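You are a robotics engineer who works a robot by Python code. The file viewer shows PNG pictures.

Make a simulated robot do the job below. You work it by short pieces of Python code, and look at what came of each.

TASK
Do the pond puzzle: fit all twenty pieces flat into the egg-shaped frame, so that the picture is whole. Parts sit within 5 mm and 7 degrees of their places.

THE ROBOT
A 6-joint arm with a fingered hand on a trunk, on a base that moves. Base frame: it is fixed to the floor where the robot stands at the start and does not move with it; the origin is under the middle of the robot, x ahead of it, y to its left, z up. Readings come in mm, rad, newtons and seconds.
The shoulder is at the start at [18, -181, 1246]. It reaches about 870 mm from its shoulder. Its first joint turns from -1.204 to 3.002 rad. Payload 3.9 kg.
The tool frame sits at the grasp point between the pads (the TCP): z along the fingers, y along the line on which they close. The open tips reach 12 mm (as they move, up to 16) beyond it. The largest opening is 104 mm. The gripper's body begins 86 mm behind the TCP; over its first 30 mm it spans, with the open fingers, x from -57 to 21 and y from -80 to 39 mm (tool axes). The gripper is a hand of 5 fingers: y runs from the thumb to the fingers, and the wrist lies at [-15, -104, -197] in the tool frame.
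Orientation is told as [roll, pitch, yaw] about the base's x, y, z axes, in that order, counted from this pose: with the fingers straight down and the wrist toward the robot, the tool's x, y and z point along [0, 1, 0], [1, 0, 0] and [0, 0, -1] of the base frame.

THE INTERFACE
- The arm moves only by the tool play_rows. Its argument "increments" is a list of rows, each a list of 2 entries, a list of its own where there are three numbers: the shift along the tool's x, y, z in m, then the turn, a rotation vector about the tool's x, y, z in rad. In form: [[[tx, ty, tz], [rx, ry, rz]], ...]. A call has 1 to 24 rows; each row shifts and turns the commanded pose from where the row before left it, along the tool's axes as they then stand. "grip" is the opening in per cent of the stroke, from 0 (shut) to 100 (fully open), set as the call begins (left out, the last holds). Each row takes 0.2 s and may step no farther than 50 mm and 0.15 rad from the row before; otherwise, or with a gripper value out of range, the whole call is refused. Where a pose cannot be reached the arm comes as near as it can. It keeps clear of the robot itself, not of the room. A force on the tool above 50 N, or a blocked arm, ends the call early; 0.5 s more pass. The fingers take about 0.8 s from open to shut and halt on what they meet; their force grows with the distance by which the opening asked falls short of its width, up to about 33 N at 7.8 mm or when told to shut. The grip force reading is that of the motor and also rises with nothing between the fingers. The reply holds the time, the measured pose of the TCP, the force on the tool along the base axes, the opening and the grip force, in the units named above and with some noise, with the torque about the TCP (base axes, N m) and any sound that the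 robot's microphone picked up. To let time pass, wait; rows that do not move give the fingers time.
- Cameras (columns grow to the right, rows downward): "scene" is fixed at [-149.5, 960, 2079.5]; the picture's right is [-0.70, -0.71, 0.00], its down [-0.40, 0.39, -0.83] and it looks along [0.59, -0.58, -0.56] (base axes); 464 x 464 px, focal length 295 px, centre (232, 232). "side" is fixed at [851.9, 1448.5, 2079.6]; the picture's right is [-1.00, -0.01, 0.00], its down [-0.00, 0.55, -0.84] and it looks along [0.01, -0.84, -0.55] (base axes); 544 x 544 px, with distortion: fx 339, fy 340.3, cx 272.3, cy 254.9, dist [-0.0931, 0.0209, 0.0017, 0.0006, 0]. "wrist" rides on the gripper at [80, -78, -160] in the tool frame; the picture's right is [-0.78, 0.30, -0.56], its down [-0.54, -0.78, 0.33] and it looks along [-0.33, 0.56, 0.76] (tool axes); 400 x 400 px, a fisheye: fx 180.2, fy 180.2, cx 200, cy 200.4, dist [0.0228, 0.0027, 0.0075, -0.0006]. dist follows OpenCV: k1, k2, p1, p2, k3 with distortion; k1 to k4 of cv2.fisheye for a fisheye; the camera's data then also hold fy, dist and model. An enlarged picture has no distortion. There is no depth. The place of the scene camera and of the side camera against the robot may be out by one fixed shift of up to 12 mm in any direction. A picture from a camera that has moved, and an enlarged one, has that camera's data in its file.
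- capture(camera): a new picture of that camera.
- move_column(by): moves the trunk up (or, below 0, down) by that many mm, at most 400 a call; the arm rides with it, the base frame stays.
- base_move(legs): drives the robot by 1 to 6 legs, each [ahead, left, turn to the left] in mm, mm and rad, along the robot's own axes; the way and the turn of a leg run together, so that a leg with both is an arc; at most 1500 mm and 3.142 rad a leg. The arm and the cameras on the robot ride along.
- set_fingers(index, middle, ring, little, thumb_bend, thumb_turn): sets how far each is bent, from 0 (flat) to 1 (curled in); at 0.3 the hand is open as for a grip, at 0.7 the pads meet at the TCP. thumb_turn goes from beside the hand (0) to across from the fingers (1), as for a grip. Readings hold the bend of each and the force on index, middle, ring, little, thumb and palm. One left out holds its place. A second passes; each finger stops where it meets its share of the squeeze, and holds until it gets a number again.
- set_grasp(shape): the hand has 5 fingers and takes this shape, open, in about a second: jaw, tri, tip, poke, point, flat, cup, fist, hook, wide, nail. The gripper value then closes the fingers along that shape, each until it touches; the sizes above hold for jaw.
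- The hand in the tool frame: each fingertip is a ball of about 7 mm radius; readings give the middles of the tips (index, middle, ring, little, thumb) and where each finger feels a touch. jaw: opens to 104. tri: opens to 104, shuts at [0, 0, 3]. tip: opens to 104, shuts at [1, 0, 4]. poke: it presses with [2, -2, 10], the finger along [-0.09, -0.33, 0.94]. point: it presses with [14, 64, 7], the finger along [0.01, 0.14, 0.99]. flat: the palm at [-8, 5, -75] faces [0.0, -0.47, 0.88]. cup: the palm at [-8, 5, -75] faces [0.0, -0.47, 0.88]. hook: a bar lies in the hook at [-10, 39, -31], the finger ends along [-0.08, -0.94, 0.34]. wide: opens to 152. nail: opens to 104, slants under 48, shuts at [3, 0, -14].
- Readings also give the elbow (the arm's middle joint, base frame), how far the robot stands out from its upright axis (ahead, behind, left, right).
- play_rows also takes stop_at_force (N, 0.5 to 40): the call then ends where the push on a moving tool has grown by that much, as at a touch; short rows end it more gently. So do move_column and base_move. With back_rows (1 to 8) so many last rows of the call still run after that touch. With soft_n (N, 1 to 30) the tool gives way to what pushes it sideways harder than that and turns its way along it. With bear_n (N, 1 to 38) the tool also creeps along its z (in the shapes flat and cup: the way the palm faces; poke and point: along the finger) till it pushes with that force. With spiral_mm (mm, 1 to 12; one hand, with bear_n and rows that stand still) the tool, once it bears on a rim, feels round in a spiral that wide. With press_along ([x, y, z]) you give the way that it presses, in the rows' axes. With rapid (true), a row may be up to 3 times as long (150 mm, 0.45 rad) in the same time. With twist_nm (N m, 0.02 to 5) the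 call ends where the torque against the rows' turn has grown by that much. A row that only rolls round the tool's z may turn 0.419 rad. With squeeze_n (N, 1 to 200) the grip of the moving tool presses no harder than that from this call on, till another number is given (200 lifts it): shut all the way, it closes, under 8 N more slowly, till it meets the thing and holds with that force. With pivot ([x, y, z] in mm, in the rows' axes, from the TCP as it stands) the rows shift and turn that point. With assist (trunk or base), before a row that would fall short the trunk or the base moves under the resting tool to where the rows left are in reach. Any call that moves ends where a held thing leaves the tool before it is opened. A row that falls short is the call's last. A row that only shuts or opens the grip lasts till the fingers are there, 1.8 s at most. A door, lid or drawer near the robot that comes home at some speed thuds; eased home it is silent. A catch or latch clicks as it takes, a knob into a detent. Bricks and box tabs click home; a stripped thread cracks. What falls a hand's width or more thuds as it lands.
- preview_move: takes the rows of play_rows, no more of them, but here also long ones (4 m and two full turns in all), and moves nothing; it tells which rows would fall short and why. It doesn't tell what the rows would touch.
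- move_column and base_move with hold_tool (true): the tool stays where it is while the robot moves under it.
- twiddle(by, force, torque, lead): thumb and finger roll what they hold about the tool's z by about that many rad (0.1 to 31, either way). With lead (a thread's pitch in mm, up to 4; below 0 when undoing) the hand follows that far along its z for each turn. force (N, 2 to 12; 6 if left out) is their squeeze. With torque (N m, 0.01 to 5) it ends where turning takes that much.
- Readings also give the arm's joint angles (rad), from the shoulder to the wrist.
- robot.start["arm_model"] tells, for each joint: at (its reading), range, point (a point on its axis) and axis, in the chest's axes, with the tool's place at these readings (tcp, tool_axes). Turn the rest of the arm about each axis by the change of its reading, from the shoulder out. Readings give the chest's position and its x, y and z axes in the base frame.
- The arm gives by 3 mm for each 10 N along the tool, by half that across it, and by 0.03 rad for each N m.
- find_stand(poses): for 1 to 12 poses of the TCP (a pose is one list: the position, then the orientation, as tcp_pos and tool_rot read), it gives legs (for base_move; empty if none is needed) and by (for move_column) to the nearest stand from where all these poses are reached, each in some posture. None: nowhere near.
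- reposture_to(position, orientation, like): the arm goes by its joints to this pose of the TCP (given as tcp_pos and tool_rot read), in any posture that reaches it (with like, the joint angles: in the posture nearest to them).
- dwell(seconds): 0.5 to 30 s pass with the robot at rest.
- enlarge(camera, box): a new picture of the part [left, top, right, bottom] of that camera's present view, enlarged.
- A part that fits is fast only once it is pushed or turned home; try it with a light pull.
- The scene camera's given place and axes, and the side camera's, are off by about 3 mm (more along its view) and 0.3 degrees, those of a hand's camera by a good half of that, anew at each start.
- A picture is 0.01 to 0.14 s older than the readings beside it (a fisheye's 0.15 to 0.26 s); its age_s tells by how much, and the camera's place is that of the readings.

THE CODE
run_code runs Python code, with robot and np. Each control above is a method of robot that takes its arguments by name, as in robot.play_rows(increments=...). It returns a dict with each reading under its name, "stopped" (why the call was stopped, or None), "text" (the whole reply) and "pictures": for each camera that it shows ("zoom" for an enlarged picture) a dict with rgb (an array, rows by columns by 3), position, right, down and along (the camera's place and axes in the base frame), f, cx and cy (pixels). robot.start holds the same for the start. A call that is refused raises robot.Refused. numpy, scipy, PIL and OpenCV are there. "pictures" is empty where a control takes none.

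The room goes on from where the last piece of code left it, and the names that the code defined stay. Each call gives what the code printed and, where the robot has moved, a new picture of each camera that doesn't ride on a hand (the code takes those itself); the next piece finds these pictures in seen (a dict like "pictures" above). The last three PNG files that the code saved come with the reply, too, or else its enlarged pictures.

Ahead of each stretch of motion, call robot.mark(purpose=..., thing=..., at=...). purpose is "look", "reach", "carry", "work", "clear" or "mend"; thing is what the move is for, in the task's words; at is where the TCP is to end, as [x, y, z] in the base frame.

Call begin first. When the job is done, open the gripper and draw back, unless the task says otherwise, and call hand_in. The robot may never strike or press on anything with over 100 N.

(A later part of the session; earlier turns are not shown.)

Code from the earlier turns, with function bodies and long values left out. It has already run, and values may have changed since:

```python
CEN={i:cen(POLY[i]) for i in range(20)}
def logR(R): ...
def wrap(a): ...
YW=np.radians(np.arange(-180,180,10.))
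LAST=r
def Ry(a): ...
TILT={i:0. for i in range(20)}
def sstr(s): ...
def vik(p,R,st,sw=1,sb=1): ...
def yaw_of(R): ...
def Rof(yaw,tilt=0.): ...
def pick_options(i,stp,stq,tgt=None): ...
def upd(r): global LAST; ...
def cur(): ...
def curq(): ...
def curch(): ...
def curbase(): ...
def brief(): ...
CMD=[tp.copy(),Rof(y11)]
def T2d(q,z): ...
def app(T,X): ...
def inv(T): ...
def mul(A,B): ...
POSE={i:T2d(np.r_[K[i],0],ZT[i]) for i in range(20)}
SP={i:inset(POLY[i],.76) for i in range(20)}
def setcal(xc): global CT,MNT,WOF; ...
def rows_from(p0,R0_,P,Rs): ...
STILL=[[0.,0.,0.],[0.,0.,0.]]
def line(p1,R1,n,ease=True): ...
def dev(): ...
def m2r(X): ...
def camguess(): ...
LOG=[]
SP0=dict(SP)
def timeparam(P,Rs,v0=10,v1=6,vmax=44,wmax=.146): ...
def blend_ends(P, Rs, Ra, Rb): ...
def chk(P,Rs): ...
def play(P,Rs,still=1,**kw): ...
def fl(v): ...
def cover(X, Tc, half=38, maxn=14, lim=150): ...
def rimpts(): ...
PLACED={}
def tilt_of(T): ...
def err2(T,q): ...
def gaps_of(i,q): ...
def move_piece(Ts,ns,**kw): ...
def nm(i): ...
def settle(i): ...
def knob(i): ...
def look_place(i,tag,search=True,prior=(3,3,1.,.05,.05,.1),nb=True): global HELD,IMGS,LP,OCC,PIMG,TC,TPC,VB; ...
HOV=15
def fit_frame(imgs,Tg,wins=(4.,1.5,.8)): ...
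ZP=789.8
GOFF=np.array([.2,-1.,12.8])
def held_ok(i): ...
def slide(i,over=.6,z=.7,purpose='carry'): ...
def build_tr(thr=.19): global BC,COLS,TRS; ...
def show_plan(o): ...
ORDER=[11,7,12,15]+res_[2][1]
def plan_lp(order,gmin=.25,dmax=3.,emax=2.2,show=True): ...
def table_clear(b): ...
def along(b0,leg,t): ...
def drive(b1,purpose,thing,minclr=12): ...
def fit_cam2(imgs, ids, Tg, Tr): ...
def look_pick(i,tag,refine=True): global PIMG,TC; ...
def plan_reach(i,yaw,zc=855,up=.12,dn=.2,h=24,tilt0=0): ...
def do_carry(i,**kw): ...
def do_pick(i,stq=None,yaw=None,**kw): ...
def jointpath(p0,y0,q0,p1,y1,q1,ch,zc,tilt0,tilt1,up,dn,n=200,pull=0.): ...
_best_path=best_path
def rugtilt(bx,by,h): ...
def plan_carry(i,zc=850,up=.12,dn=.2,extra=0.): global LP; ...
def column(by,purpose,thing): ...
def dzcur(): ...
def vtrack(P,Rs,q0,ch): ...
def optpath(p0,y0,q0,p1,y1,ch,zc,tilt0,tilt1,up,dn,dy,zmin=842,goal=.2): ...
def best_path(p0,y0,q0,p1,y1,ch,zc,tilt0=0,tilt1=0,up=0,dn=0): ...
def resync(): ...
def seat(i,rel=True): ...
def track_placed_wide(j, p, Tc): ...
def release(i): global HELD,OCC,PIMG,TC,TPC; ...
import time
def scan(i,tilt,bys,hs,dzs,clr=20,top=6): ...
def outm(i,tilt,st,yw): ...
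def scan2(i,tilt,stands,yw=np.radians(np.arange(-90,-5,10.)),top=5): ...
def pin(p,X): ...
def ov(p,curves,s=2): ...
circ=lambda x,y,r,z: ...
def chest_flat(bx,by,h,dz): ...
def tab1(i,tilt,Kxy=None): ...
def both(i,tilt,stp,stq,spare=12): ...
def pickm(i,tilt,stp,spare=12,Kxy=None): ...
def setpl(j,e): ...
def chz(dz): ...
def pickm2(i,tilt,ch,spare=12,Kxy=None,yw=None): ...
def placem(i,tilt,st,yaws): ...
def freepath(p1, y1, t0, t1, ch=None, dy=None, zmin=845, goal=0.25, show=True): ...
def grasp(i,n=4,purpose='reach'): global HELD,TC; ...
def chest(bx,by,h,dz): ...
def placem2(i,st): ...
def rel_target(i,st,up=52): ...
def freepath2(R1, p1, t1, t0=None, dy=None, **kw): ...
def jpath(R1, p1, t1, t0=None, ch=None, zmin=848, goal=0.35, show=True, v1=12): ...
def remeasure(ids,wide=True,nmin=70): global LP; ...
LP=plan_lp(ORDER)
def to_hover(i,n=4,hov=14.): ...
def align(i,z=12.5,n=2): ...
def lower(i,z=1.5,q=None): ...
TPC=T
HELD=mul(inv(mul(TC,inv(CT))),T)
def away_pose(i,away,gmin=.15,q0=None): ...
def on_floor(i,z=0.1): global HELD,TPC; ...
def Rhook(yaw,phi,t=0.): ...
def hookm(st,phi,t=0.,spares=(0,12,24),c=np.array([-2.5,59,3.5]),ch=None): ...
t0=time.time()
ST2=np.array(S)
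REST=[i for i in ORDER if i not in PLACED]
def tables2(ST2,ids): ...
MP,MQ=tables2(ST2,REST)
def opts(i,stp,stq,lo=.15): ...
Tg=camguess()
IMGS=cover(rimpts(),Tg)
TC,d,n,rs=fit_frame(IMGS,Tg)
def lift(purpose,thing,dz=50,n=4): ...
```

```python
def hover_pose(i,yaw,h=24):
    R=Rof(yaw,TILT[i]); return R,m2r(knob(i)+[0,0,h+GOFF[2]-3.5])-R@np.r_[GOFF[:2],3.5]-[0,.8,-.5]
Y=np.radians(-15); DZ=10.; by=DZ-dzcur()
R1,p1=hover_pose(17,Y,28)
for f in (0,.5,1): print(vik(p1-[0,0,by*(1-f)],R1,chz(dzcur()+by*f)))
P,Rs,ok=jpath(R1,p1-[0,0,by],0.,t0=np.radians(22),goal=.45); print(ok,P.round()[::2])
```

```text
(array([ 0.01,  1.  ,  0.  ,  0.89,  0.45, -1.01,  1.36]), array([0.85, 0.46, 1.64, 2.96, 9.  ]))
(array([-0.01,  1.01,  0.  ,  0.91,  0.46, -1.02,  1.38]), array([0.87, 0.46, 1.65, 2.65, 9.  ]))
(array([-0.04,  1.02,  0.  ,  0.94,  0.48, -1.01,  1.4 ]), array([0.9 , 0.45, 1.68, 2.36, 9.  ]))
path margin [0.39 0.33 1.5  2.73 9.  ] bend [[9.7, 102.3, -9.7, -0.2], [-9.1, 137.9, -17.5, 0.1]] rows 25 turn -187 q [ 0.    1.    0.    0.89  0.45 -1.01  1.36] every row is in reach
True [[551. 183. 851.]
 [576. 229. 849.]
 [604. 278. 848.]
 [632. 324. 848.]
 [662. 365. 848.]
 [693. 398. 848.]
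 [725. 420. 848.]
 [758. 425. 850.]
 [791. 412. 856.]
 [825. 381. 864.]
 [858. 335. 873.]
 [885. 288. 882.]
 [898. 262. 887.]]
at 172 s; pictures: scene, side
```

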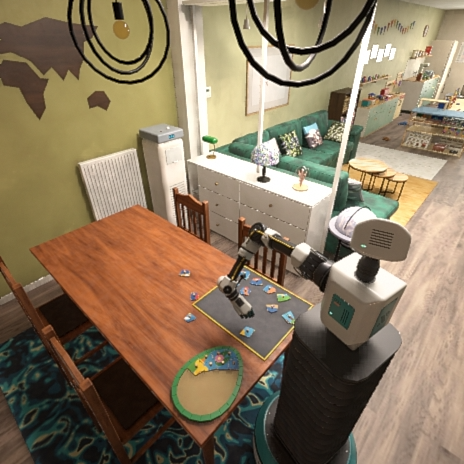

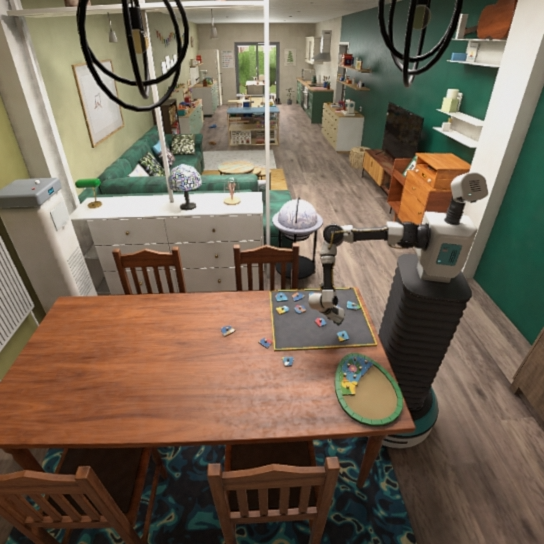

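```python
robot.mark(purpose='reach',thing=nm(17),at=fl(p1-[0,0,28])); r=play(P,Rs,still=1); brief(); print(dev())
if not r['stopped'] and np.linalg.norm(dev()[:3])<15:
    r=column(max(by,p1[2]-cur()[0][2]),'reach',nm(17)); brief()
    look_pick(17,'hover 17')
```

```text
t 179.0 tcp [897.6, 265.8, 871.5] rot [-0.023, 0.012, -0.251] F [-0.2, 0.5, 0.2] open 28.9 gf 0.0 ff [0.0, 0.0, 0.0, 0.1, 0.1, 0.0] base [101.0, 161.1, 1.406] q [0.086, 0.956, 0.0, 0.812, 0.398, -1.009, 1.299]
[ -0.89   3.43 -15.52 -19.2   17.44  10.94]
at 179 s; pictures: scene, side
```

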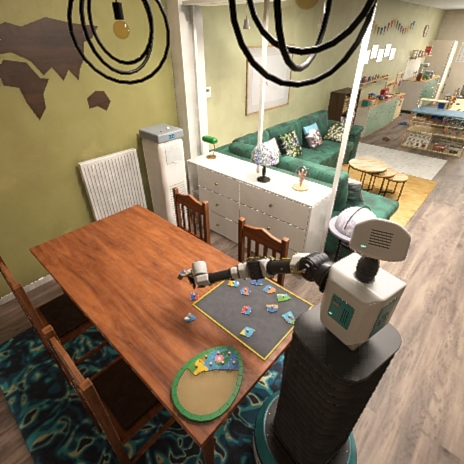

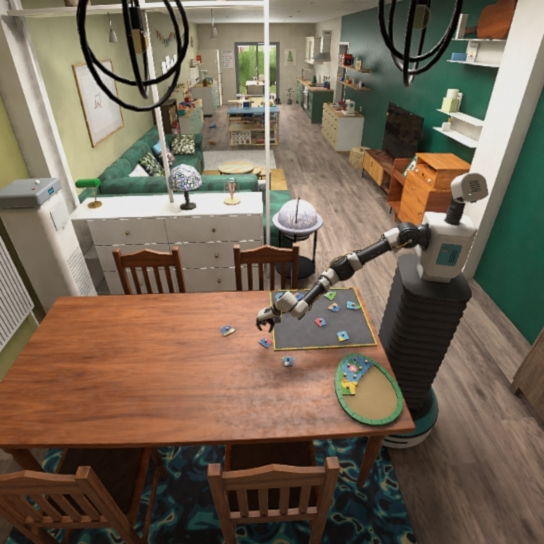

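```python
import ast
def aim():
    ft=np.array(LAST['fingertips'],float); O=[]
    for d in ([0,0,0],[.9,0,0],[0,.9,0],[0,0,-.9]):
        t=robot.preview_move(increments=[[d,[0,0,0]]])['text']; O.append(np.array(ast.literal_eval(t.split('(base frame): ')[1].split('\n')[0])))
    M=np.stack([(O[1]-O[0]).mean(0),(O[2]-O[0]).mean(0),-(O[3]-O[0]).mean(0)],1)/900; U,_,Vt=np.linalg.svd(M); R=U@Vt
    return (O[0]-ft@R.T).mean(0),R
pa,Ra=aim(); pm,Rm=cur()
print('aim',pa,'measured',pm,'CMD',CMD[0]); print('meas vs aim rot',logR(Rm@Ra.T)*1000,'CMD vs aim',logR(CMD[1]@Ra.T)*1000)
T_,on=rugtilt(*curbase()); print(logR(T_)*1000, T_@(pa-np.r_[curbase()[:2],0])+np.r_[curbase()[:2],0])
```

```text
aim [898.13 266.86 871.83] measured [897.6 265.8 871.5] CMD [898.49 262.37 887.02]
meas vs aim rot [10.88 -6.84  1.99] CMD vs aim [ 30.03 -24.36  -8.92]
[ 10.99 -25.21   0.  ] [875.89 257.16 892.76]
at 179 s; pictures: scene, side
```

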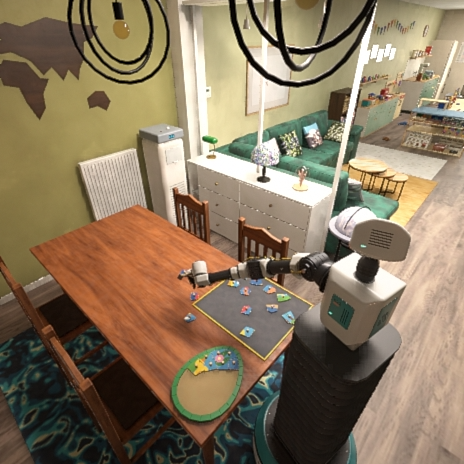

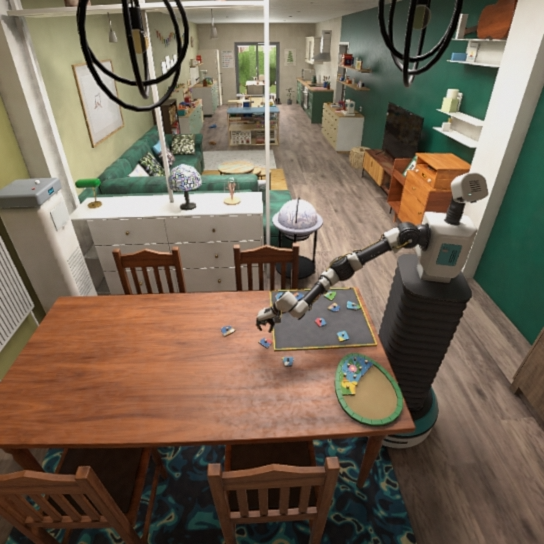

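```python
def resync():
    p,R=aim(); d=CMD[0]-p; CMD[0],CMD[1]=p,R; return d
def play(P,Rs,still=1,**kw):
    rows=rows_from(CMD[0],CMD[1],P,Rs)+[STILL]*still; parts=[]; bad=False
    while len(rows)>24:
        k=min(24,len(rows)-3-still); parts.append(rows[:k]); rows=rows[k:]
    for part in parts+[rows]:
        r=upd(robot.play_rows(increments=part,**kw))
        if any(w in r['text'] for w in ('sound','short','heard','left the')): print(r['text']); bad=True
        if r['stopped'] or 'short by' in r['text']: break
    if r['stopped'] or bad: resync()
    else: CMD[0],CMD[1]=np.array(P[-1],float),Rs[-1]
    return r
def cmd_for(Tgoal):
    Tw=mul(TC,inv(CT)); Tg=mul(Tgoal,inv(HELD)); return Tg[0]@Tw[0].T@CMD[1],CMD[0]+Tg[1]-Tw[1]
print(resync())
by=p1[2]-CMD[0][2]; print(by,vik(CMD[0]+[0,0,by],CMD[1],chz(dzcur()+by)))
r=column(by,'reach',nm(17)); brief(); print(dev())
look_pick(17,'hover 17')
```

```text
[ 0.36 -4.49 15.19]
-48.81268805985519 (array([ 0.13,  0.94,  0.  ,  0.78,  0.39, -1.01,  1.27]), array([0.74, 0.44, 1.56, 2.37, 9.  ]))
column -48.81268805985519 tcp [900.1, 268.6, 825.3] [-0.023, 0.007, -0.254] cmd-expected [ 0.    0.   -0.19] cmd-read [ 0.  0. 49.] travel [-375.0, 82.0] q [0.061, 0.972, 0.0, 0.85, 0.414, -1.016, 1.328]
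t 180.2 tcp [900.1, 268.6, 825.3] rot [-0.023, 0.007, -0.254] F [0.3, 0.3, -0.1] open 28.9 gf 0.1 ff [0.0, 0.1, 0.0, 0.0, 0.0, 0.1] base [101.0, 161.1, 1.406] q [0.061, 0.972, 0.0, 0.85, 0.414, -1.016, 1.328]
[  1.97   1.74   2.47   9.62 -11.69  -0.98]
[hover 17] ids [17, 16] cam fit [ 0.75  3.96 -1.33] bias [0.08 0.06] vis-cmd [3.44 6.64 0.72] knob in tool [-8.59 -0.55 42.85] shape change 0.46 scale 1.0032
at 180 s; pictures: scene, side, a.png
```

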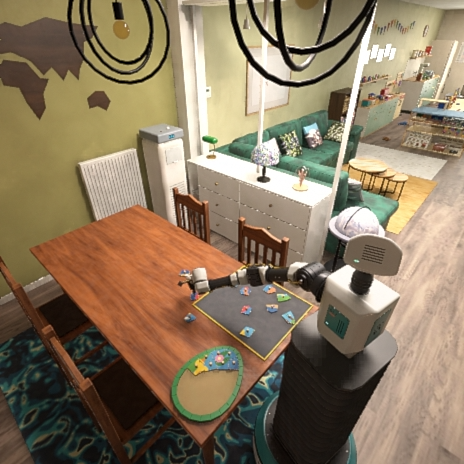

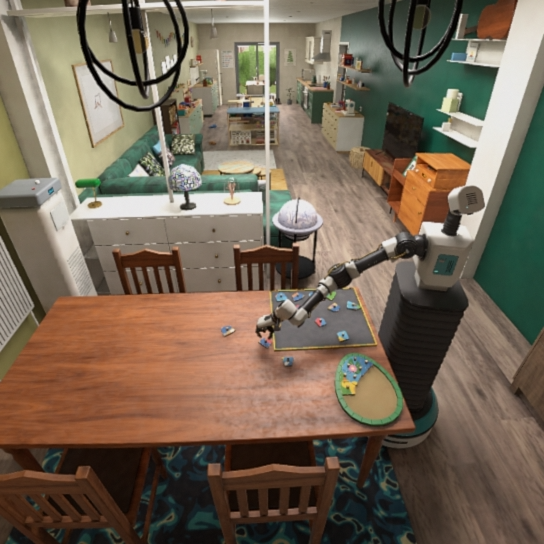

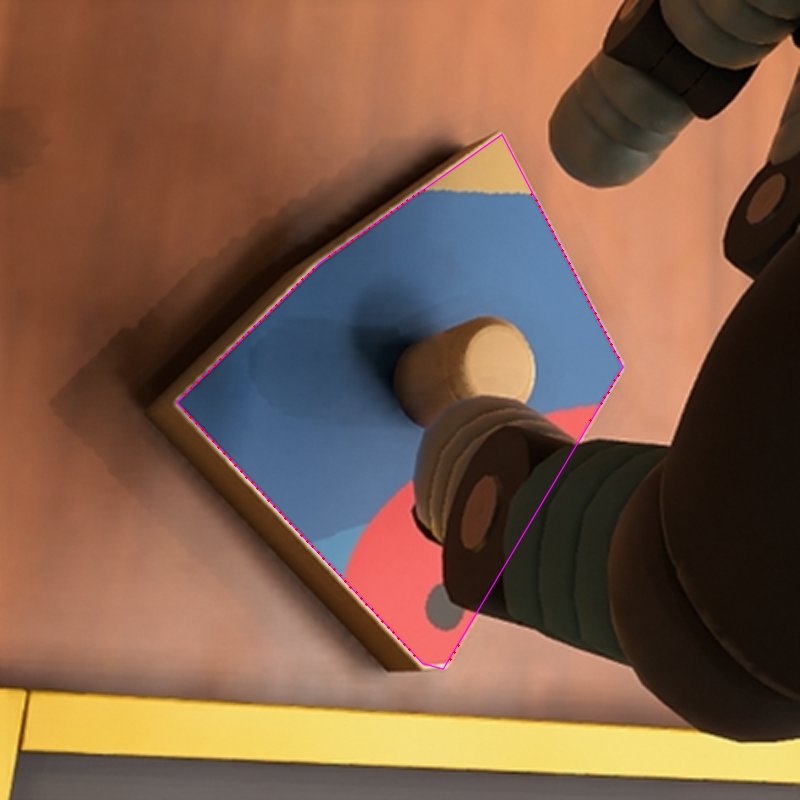

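```python
ok=grasp(17); print(ok)
VBF=np.array([.5,2.5,-.2])
P,Rs,ok=plan_carry(17); print(ok,P.round()[::2])
```

```text
before closing: knob off the pinch (across, along, down) [3.08 1.85 0.08] tips [-0.3 21.3  3.8] [ -0.2 -22.4   3. ]
   before closing: knob off the pinch (across, along, down) [ 1.55  0.44 -2.44] tips [-0.3 21.3  3.8] [ -0.2 -22.4   3. ]
   before closing: knob off the pinch (across, along, down) [ 0.16 -0.39 -1.01] tips [-0.3 21.3  3.8] [ -0.2 -22.4   3. ]
t 185.7 tcp [900.7, 262.3, 795.5] rot [0.009, -0.001, -0.25] F [0.0, 1.3, 0.4] open 9.0 gf 5.6 ff [5.5, 0.0, 0.0, 0.1, 5.3, 0.0] base [101.0, 161.1, 1.406] q [0.096, 0.918, 0.0, 0.74, 0.367, -0.897, 1.323]
tips [1.3, 8.7, 4.4] [-0.1, -14.1, 2.8] touch [[0.8, 3.9, 4.2], None, None, None, [0.4, -7.8, 2.1]]
   in hand: moved [-0.5  -0.4  -0.27] [ 0.16 -0.34 -0.56] 106 0.007 knob at pinch height [-0.19 -1.82  2.76]
True
clearances {17: 1.69, 8: 2.0, 16: 2.0, 10: 1.65, 1: 1.87, 18: 2.0, 6: 1.64, 5: 1.49, 3: 1.37, 14: 2.0, 2: 1.3, 9: 1.61, 0: 1.03} slack 0.0
carry 17 margin [0.45 0.26 0.85 1.44] turn 166 130 0 rows 26 q [-0.14  0.58  0.    2.    1.15 -1.41 -0.97] would fall short: row 16, 17, 22, 23, 24 (row 16: the arm can't take that pose from this posture; short by 28.0 mm and 0.105 rad; another posture of the arm reaches the last pose; with assist the robot looks for a place from which the rows are in reach)
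False [[899. 261. 809.]
 [896. 281. 837.]
 [883. 311. 844.]
 [859. 342. 848.]
 [824. 374. 850.]
 [777. 404. 850.]
 [720. 432. 850.]
 [654. 454. 850.]
 [579. 468. 850.]
 [500. 470. 849.]
 [430. 459. 847.]
 [386. 445. 842.]
 [384. 444. 823.]]
at 186 s; pictures: scene, side, b.png
```

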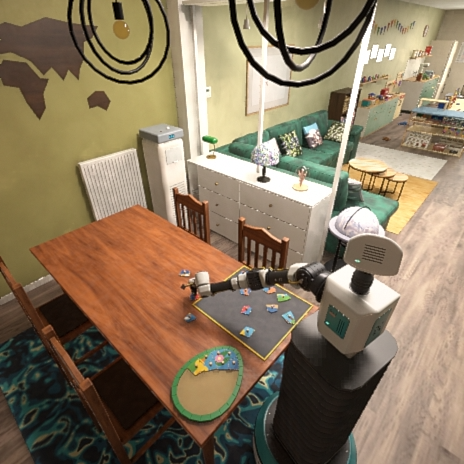

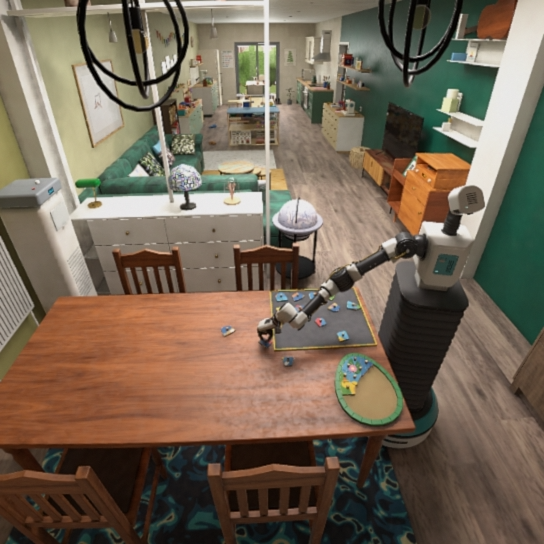

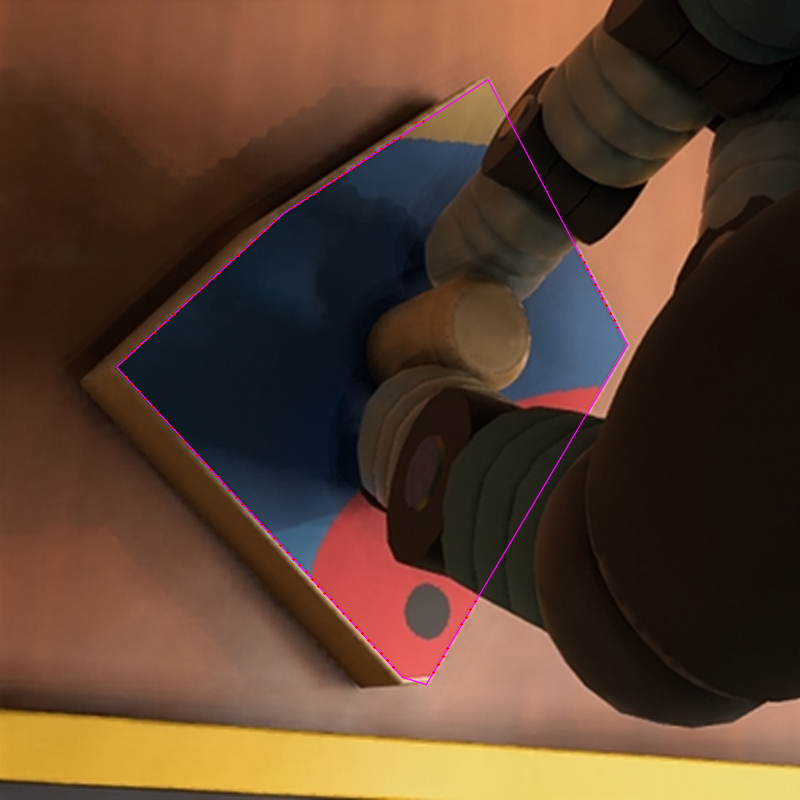

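```python
print(dev())
def solve_path(R,p,t0,t1,zc,up,dn,v0=10,v1=6,tag=''):
    y0=yaw_of(CMD[1]@Ry(-t0)); yw=yaw_of(R@Ry(-t1)); ch=curch(); zc=max(zc,CMD[0][2],p[2]); q1,m1=vik(p,R,ch)
    b=_best_path(CMD[0],y0,curq(),p,yw,ch,zc,t0,t1,up,dn); cands=[b] if b['mc'][1]>.33 and b['m']>.15 else []
    d=wrap(yw-y0); dys=sorted([x for x in (d,d-np.sign(d)*2*np.pi) if abs(x)<4.9],key=lambda x:abs(x+(q1[6]-curq()[6])))
    def gen():
        for c in cands: yield c
        for goal in (.36,.46,.55):
            yield optpath(CMD[0],y0,curq(),p,yw,ch,zc,t0,t1,up,dn,dys[0],goal=goal)
        yield b
    for c in gen():
        P,Rs=timeparam(c['P'],blend_ends(c['P'],c['Rs'],CMD[1],R),v0=v0,v1=v1); txt=chk(P,Rs).split('\n')[0]
        ok=c['m']>.05 and txt.startswith('every')
        print(tag,'margin',c['mc'][:4],'turn',round(np.degrees(c['dy'])),c['bulge'],c['skew'],'rows',len(P),'len',np.linalg.norm(np.diff(P,axis=0),axis=1).sum().round(),'q',c['Q'][-1],txt[:150])
        if ok: break
    return P,Rs,ok
def plan_carry(i,zc=850,up=.12,dn=.2,extra=0.):
    global LP
    LP=plan_lp(ORDER); R,p=mul(T2d(LP[i]['drop'],ZP+HOV+extra),inv(HELD)); p=p-VBF
    return solve_path(R,p,TILT[i],TILT[i],zc,up,dn,v1=6 if extra==0 else 14,tag=f'carry {i}')
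def plan_reach(i,yaw,zc=855,up=.12,dn=.2,h=24,tilt0=0):
    R,p=hover_pose(i,yaw,h); return solve_path(R,p,tilt0,TILT[i],zc,up,dn,v0=12,v1=7,tag=f'reach {i} yaw {np.degrees(yaw):.0f}')
R,p=mul(T2d(LP[17]['drop'],ZP+HOV),inv(HELD)); print([vik(p+[0,0,z],R,curch()) for z in (-15,0,30)])
P,Rs,ok=plan_carry(17); print(ok,P.round()[::2])
```

```text
[ 1.57  1.03  0.1   8.47 -3.21  2.88]
[(array([-0.12,  0.54,  0.  ,  1.95,  1.12, -1.43, -1.01]), array([0.56, 0.77, 0.76, 1.36, 9.  ])), (array([-0.12,  0.57,  0.  ,  1.99,  1.14, -1.43, -0.97]), array([0.52, 0.71, 0.83, 1.42, 9.  ])), (array([-0.12,  0.65,  0.  ,  2.07,  1.2 , -1.43, -0.89]), array([0.45, 0.61, 0.97, 1.57, 9.  ]))]
clearances {17: 1.69, 8: 2.0, 16: 2.0, 10: 1.65, 1: 1.87, 18: 2.0, 6: 1.64, 5: 1.49, 3: 1.37, 14: 2.0, 2: 1.3, 9: 1.61, 0: 1.03} slack 0.0
carry 17 margin [0.45 0.38 0.85 1.44] turn 166 opt [[24.5, 66.1, -2.3, -0.0], [-13.5, 62.4, -5.3, -0.2]] rows 25 len 635.0 q [-0.14  0.58  0.    2.    1.15 -1.41 -0.97] every row is in reach
True [[899. 261. 810.]
 [878. 295. 835.]
 [828. 356. 842.]
 [768. 405. 844.]
 [703. 441. 844.]
 [639. 464. 844.]
 [579. 476. 843.]
 [525. 479. 844.]
 [477. 475. 845.]
 [437. 466. 845.]
 [402. 453. 844.]
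 [384. 444. 830.]
 [384. 444. 817.]]
at 186 s; pictures: scene, side
```

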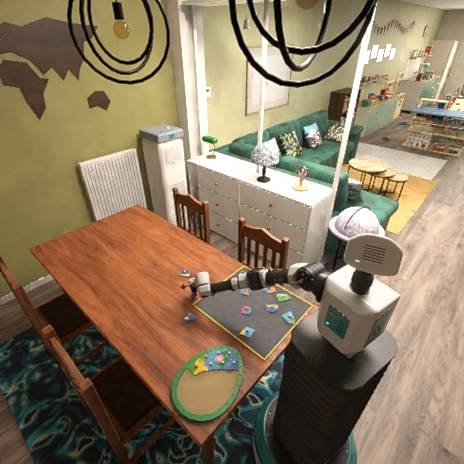

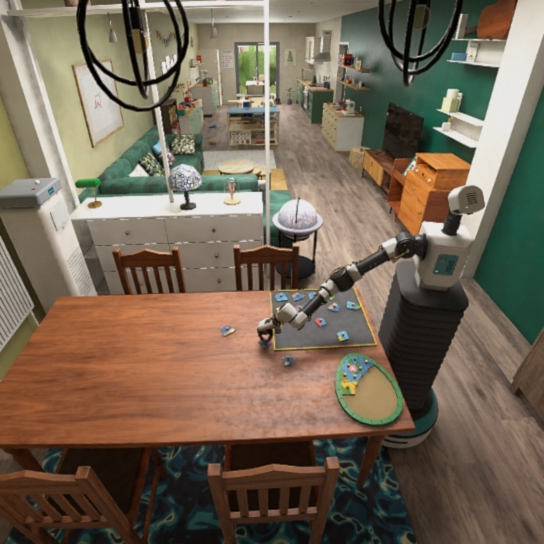

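```python
DEVLOG=[]
def run_carry(i,P,Rs):
    robot.mark(purpose='carry',thing=nm(i),at=fl(P[-1]-[0,0,HOV])); r=play(P,Rs,still=3); brief(); print('dev',dev())
    if r['stopped']: return False
    look_place(i,'hover',search='rot',nb='all'); pinch(i); return True
def pinch(i):
    ft=np.array(LAST['fingertips']); print('   knob in pinch',app(HELD,np.r_[CEN[i],9.3]),'tips mid',(ft[0]+ft[4])/2,'open',LAST['opening'],'dev',dev()[:3])
P[3:-5,2]+=3
run_carry(17,P,Rs); print(LP[17],gaps_of(17,LP[17]['drop']))
```

```text
t 192.4 tcp [383.0, 444.3, 818.3] rot [0.004, 0.006, 2.631] F [0.7, -0.5, 0.2] open 9.1 gf 5.5 ff [5.2, 0.0, 0.0, 0.1, 5.2, 0.0] base [101.0, 161.1, 1.406] q [-0.134, 0.578, 0.0, 2.014, 1.131, -1.426, -0.951]
dev [-0.86  0.79  1.25  0.72 -2.27 -4.92]
[hover] cam fit [1.46 0.12 0.83] [105, 366, 170] 0.038 | vis-cmd [1.78 3.12 1.38] [-2.3 -0.7 -8.2] F [0.7, -0.5, 0.2] ff 5.2 5.2
   neighbours moved  11:[ 0.   -0.11 -0.03](155,0.04) 7:[-0.09 -0.26  0.08](157,0.06) 12:[-0.1  -0.06 -0.26](170,0.03) 15:unseen 4:none 13:[-0.16  0.02  0.14](167,0.05) 19:[-0.19 -0.07  0.03](174,0.10)
   slip [ 0.01 -0.2   0.35] [-0.45  0.31  0.11] 114 5 0.013 | z 16.92 tilt [0.26 0.58] vs drop [ 1.44  0.18 -0.36] vs fin [ 1.26  2.38 -0.36] gaps {12: 1.55, 13: 0.26, -1: 2.95}
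   knob in pinch [-0.1  -1.94  2.41] tips mid [ 0.6 -2.7  3.6] open 9.1 dev [-0.86  0.79  1.25]
{'fin': array([386.2 , 444.14,   2.87]), 'drop': array([386.03, 446.34,   2.87]), 'c': np.float64(1.6772957775158968)} {12: 2.22, 13: 1.68, -1: 1.68}
at 192 s; pictures: scene, side, a.png
```

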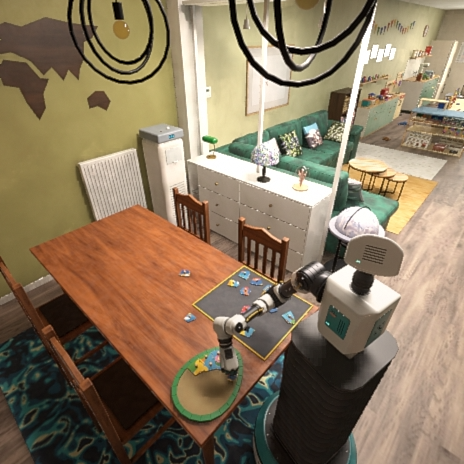

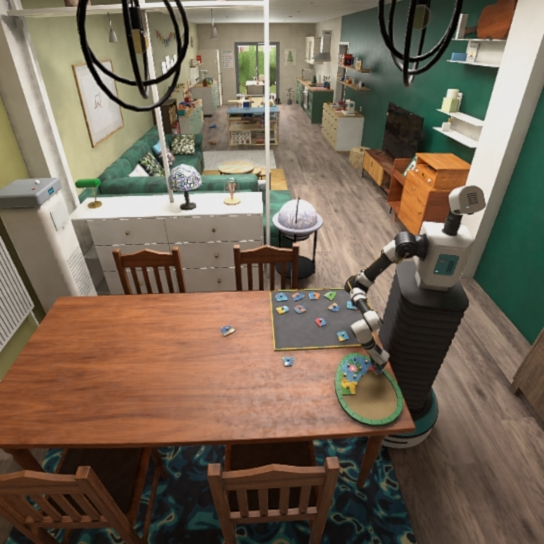

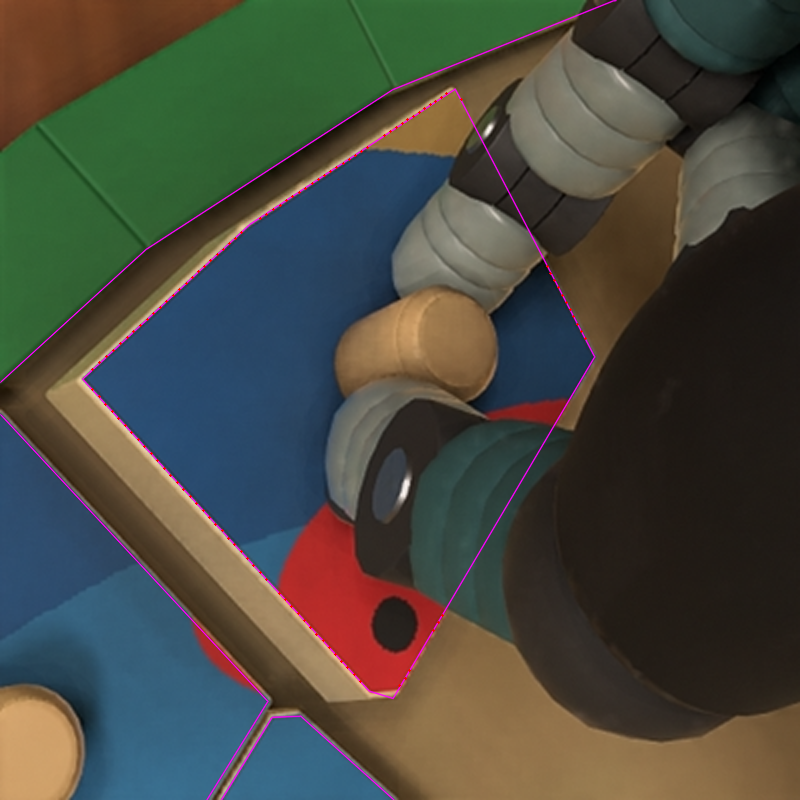

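```python
def seat(i,rel=True):
    r=lower(i); pinch(i)
    if not(held_ok(i) and TPC[1][2]-ZP<5 and np.abs(tilt_of(TPC)).max()<1.8): return False
    slide(i,z=.6); pinch(i)
    if held_ok(i) and TPC[1][2]-ZP<3 and np.abs(err2(TPC,LP[i]['fin'])[:2]).max()<1. and abs(err2(TPC,LP[i]['fin'])[2])<1.5:
        if rel: release(i)
        return True
    return False
print(seat(17)); brief()
```

```text
STOPPED: stopped in row 6: the force on the tool changed by as much as was asked; the commanded pose now lies on the row's line, as far along as the tool got
[down] cam fit [ 0.33 -0.02  1.48] [85, 288, 112] 0.03 | vis-cmd [ 2.22  2.03 -0.24] [-2.9  0.3 -4.5] F [-0.4, 0.5, -0.3] ff 5.6 5.5
   neighbours moved  12:[-0.1  -0.01 -0.07](169,0.03)
   slip [-0.03 -0.02 -0.11] [-0.23 -0.12 -0.04] 114 5 0.013 | z 2.73 tilt [0.   0.46] vs drop [ 1.67 -0.75 -0.27] vs fin [ 1.5   1.45 -0.27] gaps {12: 0.58, 13: -0.06, -1: 2.58}
   knob in pinch [-0.1  -1.89  2.52] tips mid [ 0.6 -2.7  3.6] open 9.2 dev [ 0.73 -0.11 -0.98]
[slid] cam fit [0.69 0.2  1.21] [29, 234, 78] 0.037 | vis-cmd [1.92 1.74 1.09] [ 0.6  5.3 -3.7] F [1.9, 1.4, 2.0] ff 5.4 5.4
   neighbours moved  12:[ 0.02  0.05 -0.02](170,0.04)
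   slip [-0.23  0.81  0.21] [ 0.13 -1.27 -0.54] 113 5 0.013 | z 2.14 tilt [-0.99 -0.32] vs drop [-0.84 -2.06 -0.5 ] vs fin [-1.01  0.14 -0.5 ] gaps {12: 1.33, 13: 2.31, -1: -0.3}
   knob in pinch [-0.57 -1.12  2.31] tips mid [ 0.3  -1.35  3.15] open 8.6 dev [ 0.07 -0.74  0.65]
False
t 195.4 tcp [381.8, 440.9, 803.1] rot [-0.011, -0.003, 2.637] F [1.9, 1.4, 2.0] open 8.6 gf 6.4 ff [5.4, 0.0, 0.1, 0.0, 5.4, 0.1] base [101.0, 161.1, 1.406] q [-0.152, 0.555, 0.0, 1.984, 1.119, -1.396, -1.007]
at 195 s; pictures: scene, side, a.png
```

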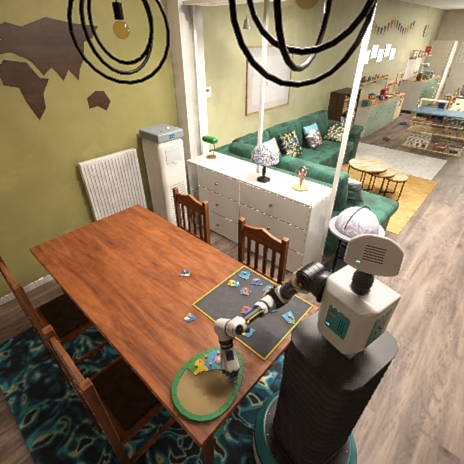

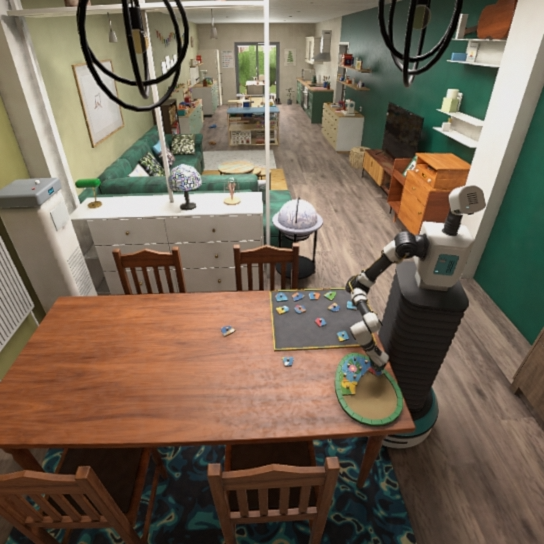

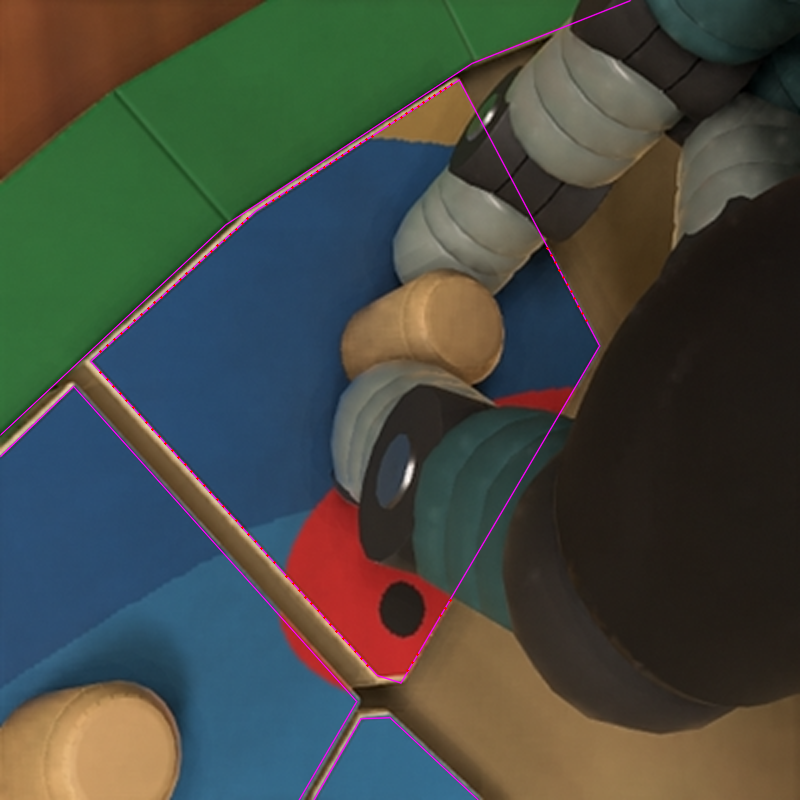

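```python
on_floor(17,0.3); print(gaps_of(17,LP[17]['fin']))
q=LP[17]['fin'].copy()+[-.3,-.3,0]
robot.mark(purpose='carry',thing=nm(17),at=fl(cmd_for(T2d(q,ZP+1.))[1]))
r=move_piece([T2d(q,ZP+1.2)],[1],stop_at_force=2.5); look_place(17,'slid',search=True); pinch(17)
```

```text
on floor: vs fin [-1.47  1.09 -0.4 ] [-0.04 -1.11] 0.014 {12: 2.31, 13: 2.86, -1: -0.04}
{12: 0.34, 13: 1.29, -1: 0.64}
[slid] cam fit [ 0.77 -0.68 -0.32] [29, 239, 80] 0.035 | vis-cmd [ 1.3   1.56 -0.2 ] [ 3.2 -1.2 -7.4] F [1.9, 1.9, 1.7] ff 5.6 5.4
   neighbours moved  12:[-0.02  0.05 -0.04](170,0.06)
   slip [ 0.45 -0.36  2.34] [ 0.01 -0.35  0.03] 112 5 0.015 | z 2.26 tilt [-0.72 -0.16] vs drop [-0.21 -3.   -0.18] vs fin [-0.38 -0.8  -0.18] gaps {12: 0.01, 13: 1.59, -1: -0.26}
   knob in pinch [-1.   -1.    1.82] tips mid [ 1.05 -1.85  3.35] open 8.6 dev [-0.63 -0.    0.92]
at 196 s; pictures: scene, side, a.png
```

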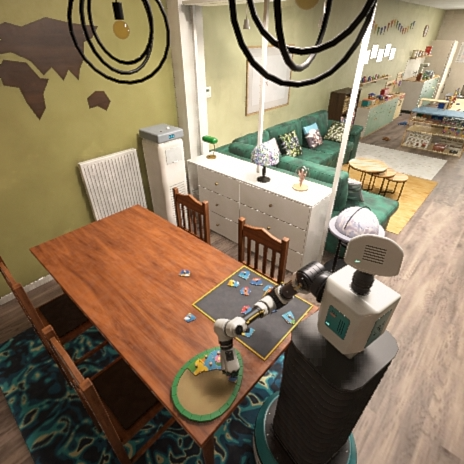

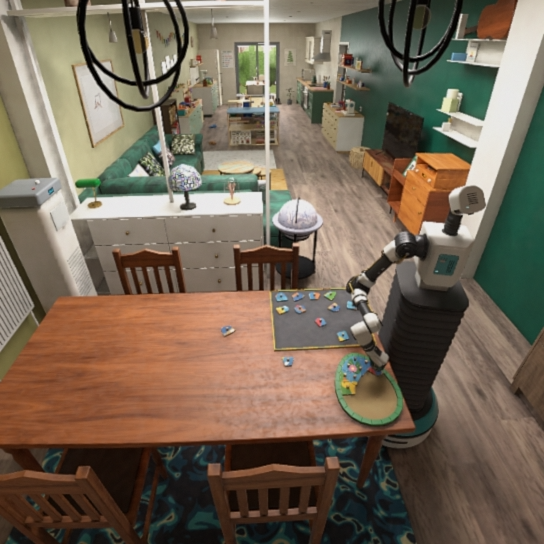

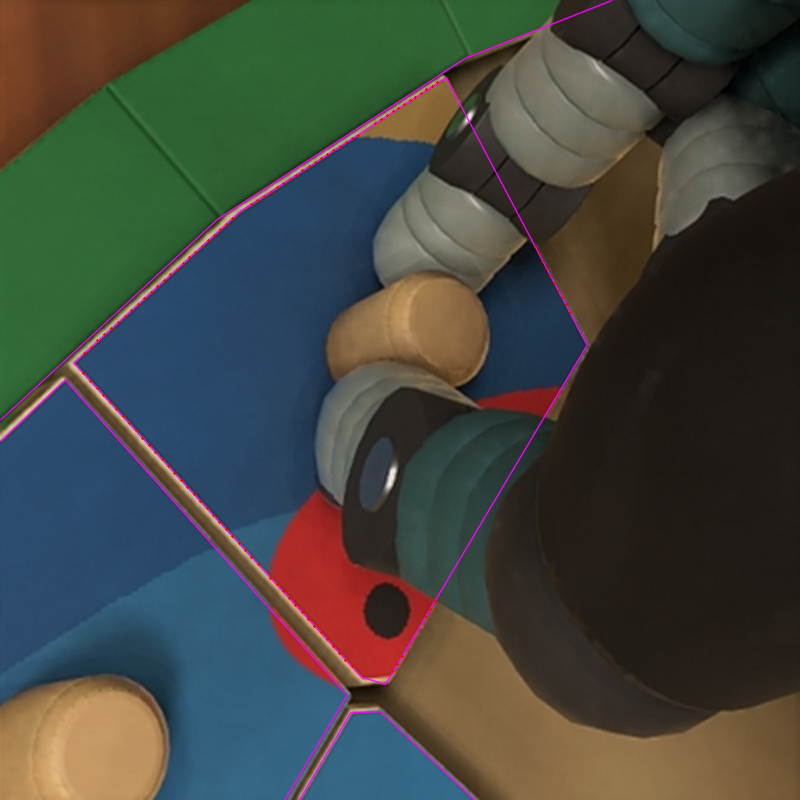

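```python
release(17); brief()
for L in LOG:
    if L['Tc'] is not None and (L['tag'].startswith('hover') or L['tag']=='open'):
        Tg=mul(WOF,mul(L['read'][::-1],CT)); Tw=mul(L['Tc'],inv(CT)); print(L['tag'],round(L['t']),'read',L['read'][0],'vis-read',(Tw[1]-L['read'][0]).round(2),'camz vis-Tr',(L['Tc'][1][2]-L['Tr'][1][2]).round(2))
```

```text
[open] cam fit [-0.21 -0.95  0.75] [38, 243, 89] 0.037 | vis-cmd [ 1.4   0.51 -0.49] [-3.8  0.2 -5.5] F [0.1, 0.1, 0.6] ff 0.0 0.2
   neighbours moved  12:[ 0.32 -0.24  0.32](141,0.09)
   slip [0.38 0.57 1.97] [-0.17  0.3   0.15] 94 5 0.013 | z 1.66 tilt [0.38 0.57] vs drop [ 0.25 -3.57  0.08] vs fin [ 0.08 -1.37  0.08] gaps {12: -0.31, 13: 1.08, -1: -0.14}
placed 17 vs nominal [-0.28 -0.09 -0.11] {12: 0.47, 13: 1.51, -1: 0.04}
t 197.3 tcp [383.4, 439.8, 802.9] rot [0.007, 0.012, 2.645] F [0.1, 0.1, 0.6] open 28.8 gf 0.0 ff [0.0, 0.1, 0.0, 0.0, 0.2, 0.1] base [101.0, 161.1, 1.406] q [-0.14, 0.546, 0.0, 1.979, 1.11, -1.431, -1.0]
hover 14 read [501.4 138.2 824.8] vis-read [1.79 1.2  0.63] camz vis-Tr 0.41
hover place 23 read [467.9 385.2 814.7] vis-read [ 2.36  2.4  -0.08] camz vis-Tr 0.54
open 27 read [468.2 378.1 802.7] vis-read [ 1.09  4.36 -1.32] camz vis-Tr 1.03
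hover 7 31 read [611.8  12.6 825.4] vis-read [ 1.41  1.81 -0.04] camz vis-Tr 0.26
hover 7 31 read [611.8  12.6 825.4] vis-read [1.36 1.89 0.04] camz vis-Tr 0.27
hover 39 read [511.  422.3 815. ] vis-read [-0.35  4.06 -0.92] camz vis-Tr -0.54
open 43 read [509.2 418.3 803.5] vis-read [ 1.23  4.17 -0.81] camz vis-Tr -0.59
hover 12 48 read [412.9 109.3 824.1] vis-read [-1.42  2.39  0.2 ] camz vis-Tr 1.74
hover 55 read [423.2 406.  816. ] vis-read [ 0.92  0.94 -0.43] camz vis-Tr 1.14
hover 55 read [423.2 406.  816. ] vis-read [ 0.89  0.96 -0.42] camz vis-Tr 1.14
hover 55 read [423.2 406.  816. ] vis-read [ 0.93  0.93 -0.41] camz vis-Tr 1.21
open 58 read [424.4 406.5 803.1] vis-read [ 0.41  0.94 -1.06] camz vis-Tr -0.11
hover 15 62 read [395.1 201.5 824.3] vis-read [ 0.88  2.15 -1.93] camz vis-Tr -0.28
hover 70 read [534.7 472.3 818.2] vis-read [ 0.34  4.11 -0.47] camz vis-Tr -0.14
open 74 read [539.  470.1 802.1] vis-read [-0.09  3.43 -0.15] camz vis-Tr -0.29
open 80 read [536.7 473.9 804.1] vis-read [-1.06  2.92 -1.79] camz vis-Tr -1.11
hover 4 85 read [ 400.7 -123.8  826.1] vis-read [ 1.32  1.08 -0.41] camz vis-Tr -0.2
hover 101 read [530.3 536.3 817.4] vis-read [ 1.09  4.03 -0.79] camz vis-Tr 1.5
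open 107 read [533.9 533.4 801.5] vis-read [-0.55  3.25  0.3 ] camz vis-Tr 0.02
hover 13 110 read [767.7 216.5 825.3] vis-read [0.23 2.66 0.05] camz vis-Tr 0.48
hover 120 read [456.1 442.  818.8] vis-read [0.23 2.41 0.34] camz vis-Tr 1.24
open 124 read [461.  437.8 804.5] vis-read [-0.36  2.09  0.15] camz vis-Tr 1.2
hover 161 read [485.9 488.3 815.2] vis-read [2.81 0.68 0.07] camz vis-Tr -0.27
open 168 read [490.1 488.4 804.1] vis-read [ 2.02  0.82 -0.57] camz vis-Tr 0.63
hover 17 180 read [900.1 268.6 825.3] vis-read [ 1.47  4.9  -1.75] camz vis-Tr -1.2
hover 192 read [383.  444.3 818.3] vis-read [2.65 2.33 0.13] camz vis-Tr 0.31
open 197 read [383.4 439.8 802.9] vis-read [ 0.93  1.22 -0.02] camz vis-Tr 0.24
at 197 s; pictures: scene, side, a.png
```

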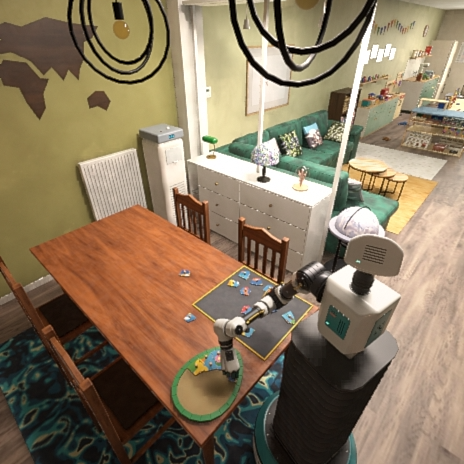

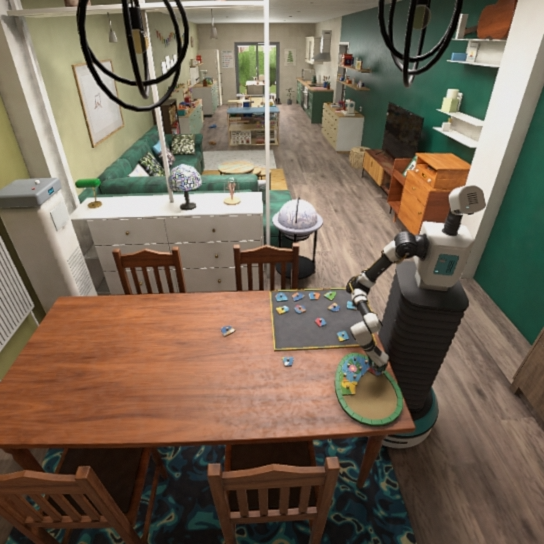

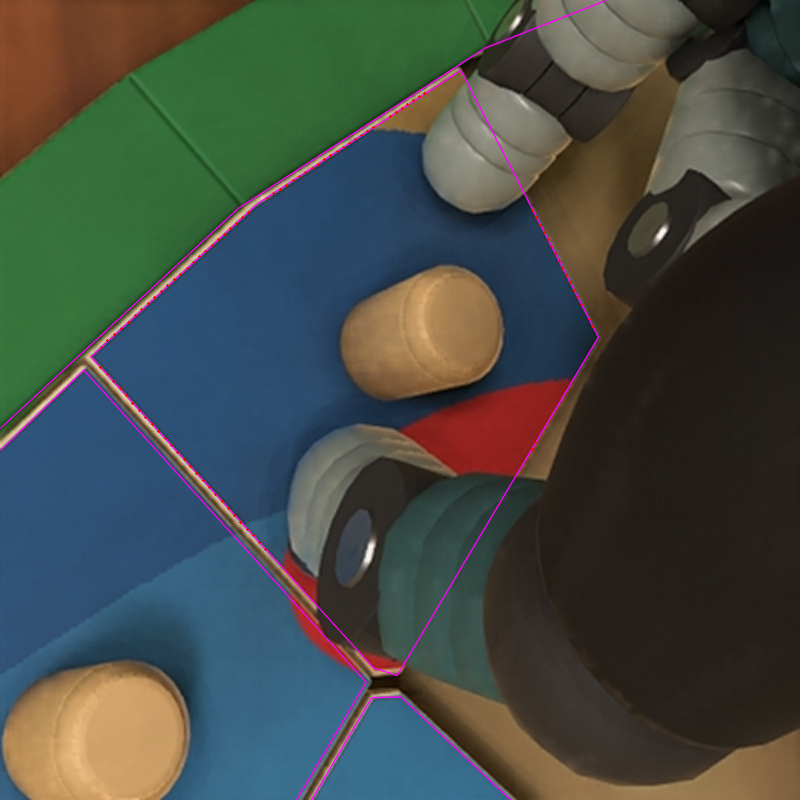

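```python
def rescale(i,s):
    SP[i]=CEN[i]+(SP[i]-CEN[i])*s; SP0[i]=CEN[i]+(SP0[i]-CEN[i])*s
rescale(17,1.008); rescale(16,1.007); rescale(18,1.007); settle(17); LP=plan_lp(ORDER)
def refresh(full=False):
    global ST2,MP,MQ,REST
    REST=[i for i in ORDER if i not in PLACED]; b=curbase()
    new=np.array([[b[0],b[1],b[2],z] for z in (-80,75,dzcur())])
    if full: MP,MQ=tables2(ST2,REST)
    mp,mq=tables2(new,REST); ST2=np.r_[ST2,new]; MP=np.concatenate([MP,mp],1); MQ=np.concatenate([MQ,mq],1)
    if 16 in REST:
        MP[16]=-2; MP[16,np.where(ST2[:,3]==-235)[0][0],[np.argmin(np.abs(np.degrees(YW)-y)) for y in (-50,-40)]]=.3
    build_tr(); show_plan(REST)
ST2[ST2[:,3]==0,3]=dzcur(); refresh(True)
```

```text
placed 17 vs nominal [-0.19  0.09 -0.29] {12: 0.4, 13: 1.16, -1: 0.08}
clearances {8: 2.0, 16: 2.0, 10: 1.6, 1: 1.63, 18: 2.0, 6: 1.2, 5: 1.39, 3: 1.37, 14: 2.0, 2: 1.29, 9: 1.62, 0: 1.03} slack 0.0
8 (-135    0  80   26)          =           0.23 -170 -115 0.61
16 (  93  160  67 -235) (-166  300  65   26) 0.3 -40 54 0.6
10          =           ( -21   50  65   26) 0.3 -70 -161 0.2
1          =           (  49  100  80   26) 0.22 -40 23 0.54
18          =                    =           0.26 20 56 0.57
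6 (  93  100  65   26) (  42    0  65   26) 0.24 130 -41 0.03
5          =           ( -24  100  65   26) 0.25 40 -37 0.19
3 ( -24  100  65   75) (  49  100  80   75) 0.36 160 -130 0.46
14          =                    =           0.4 -170 -106 0.63
2 (  93  160  67   75)          =           0.27 150 0 0.0
9 (  81  200  50   75) (  81  200  50  -80) 0.23 -60 -168 0.0
0          =           (  57  250  93  -80) 0.32 -80 -102 0.0
at 197 s; pictures: none, as the robot has not moved
```

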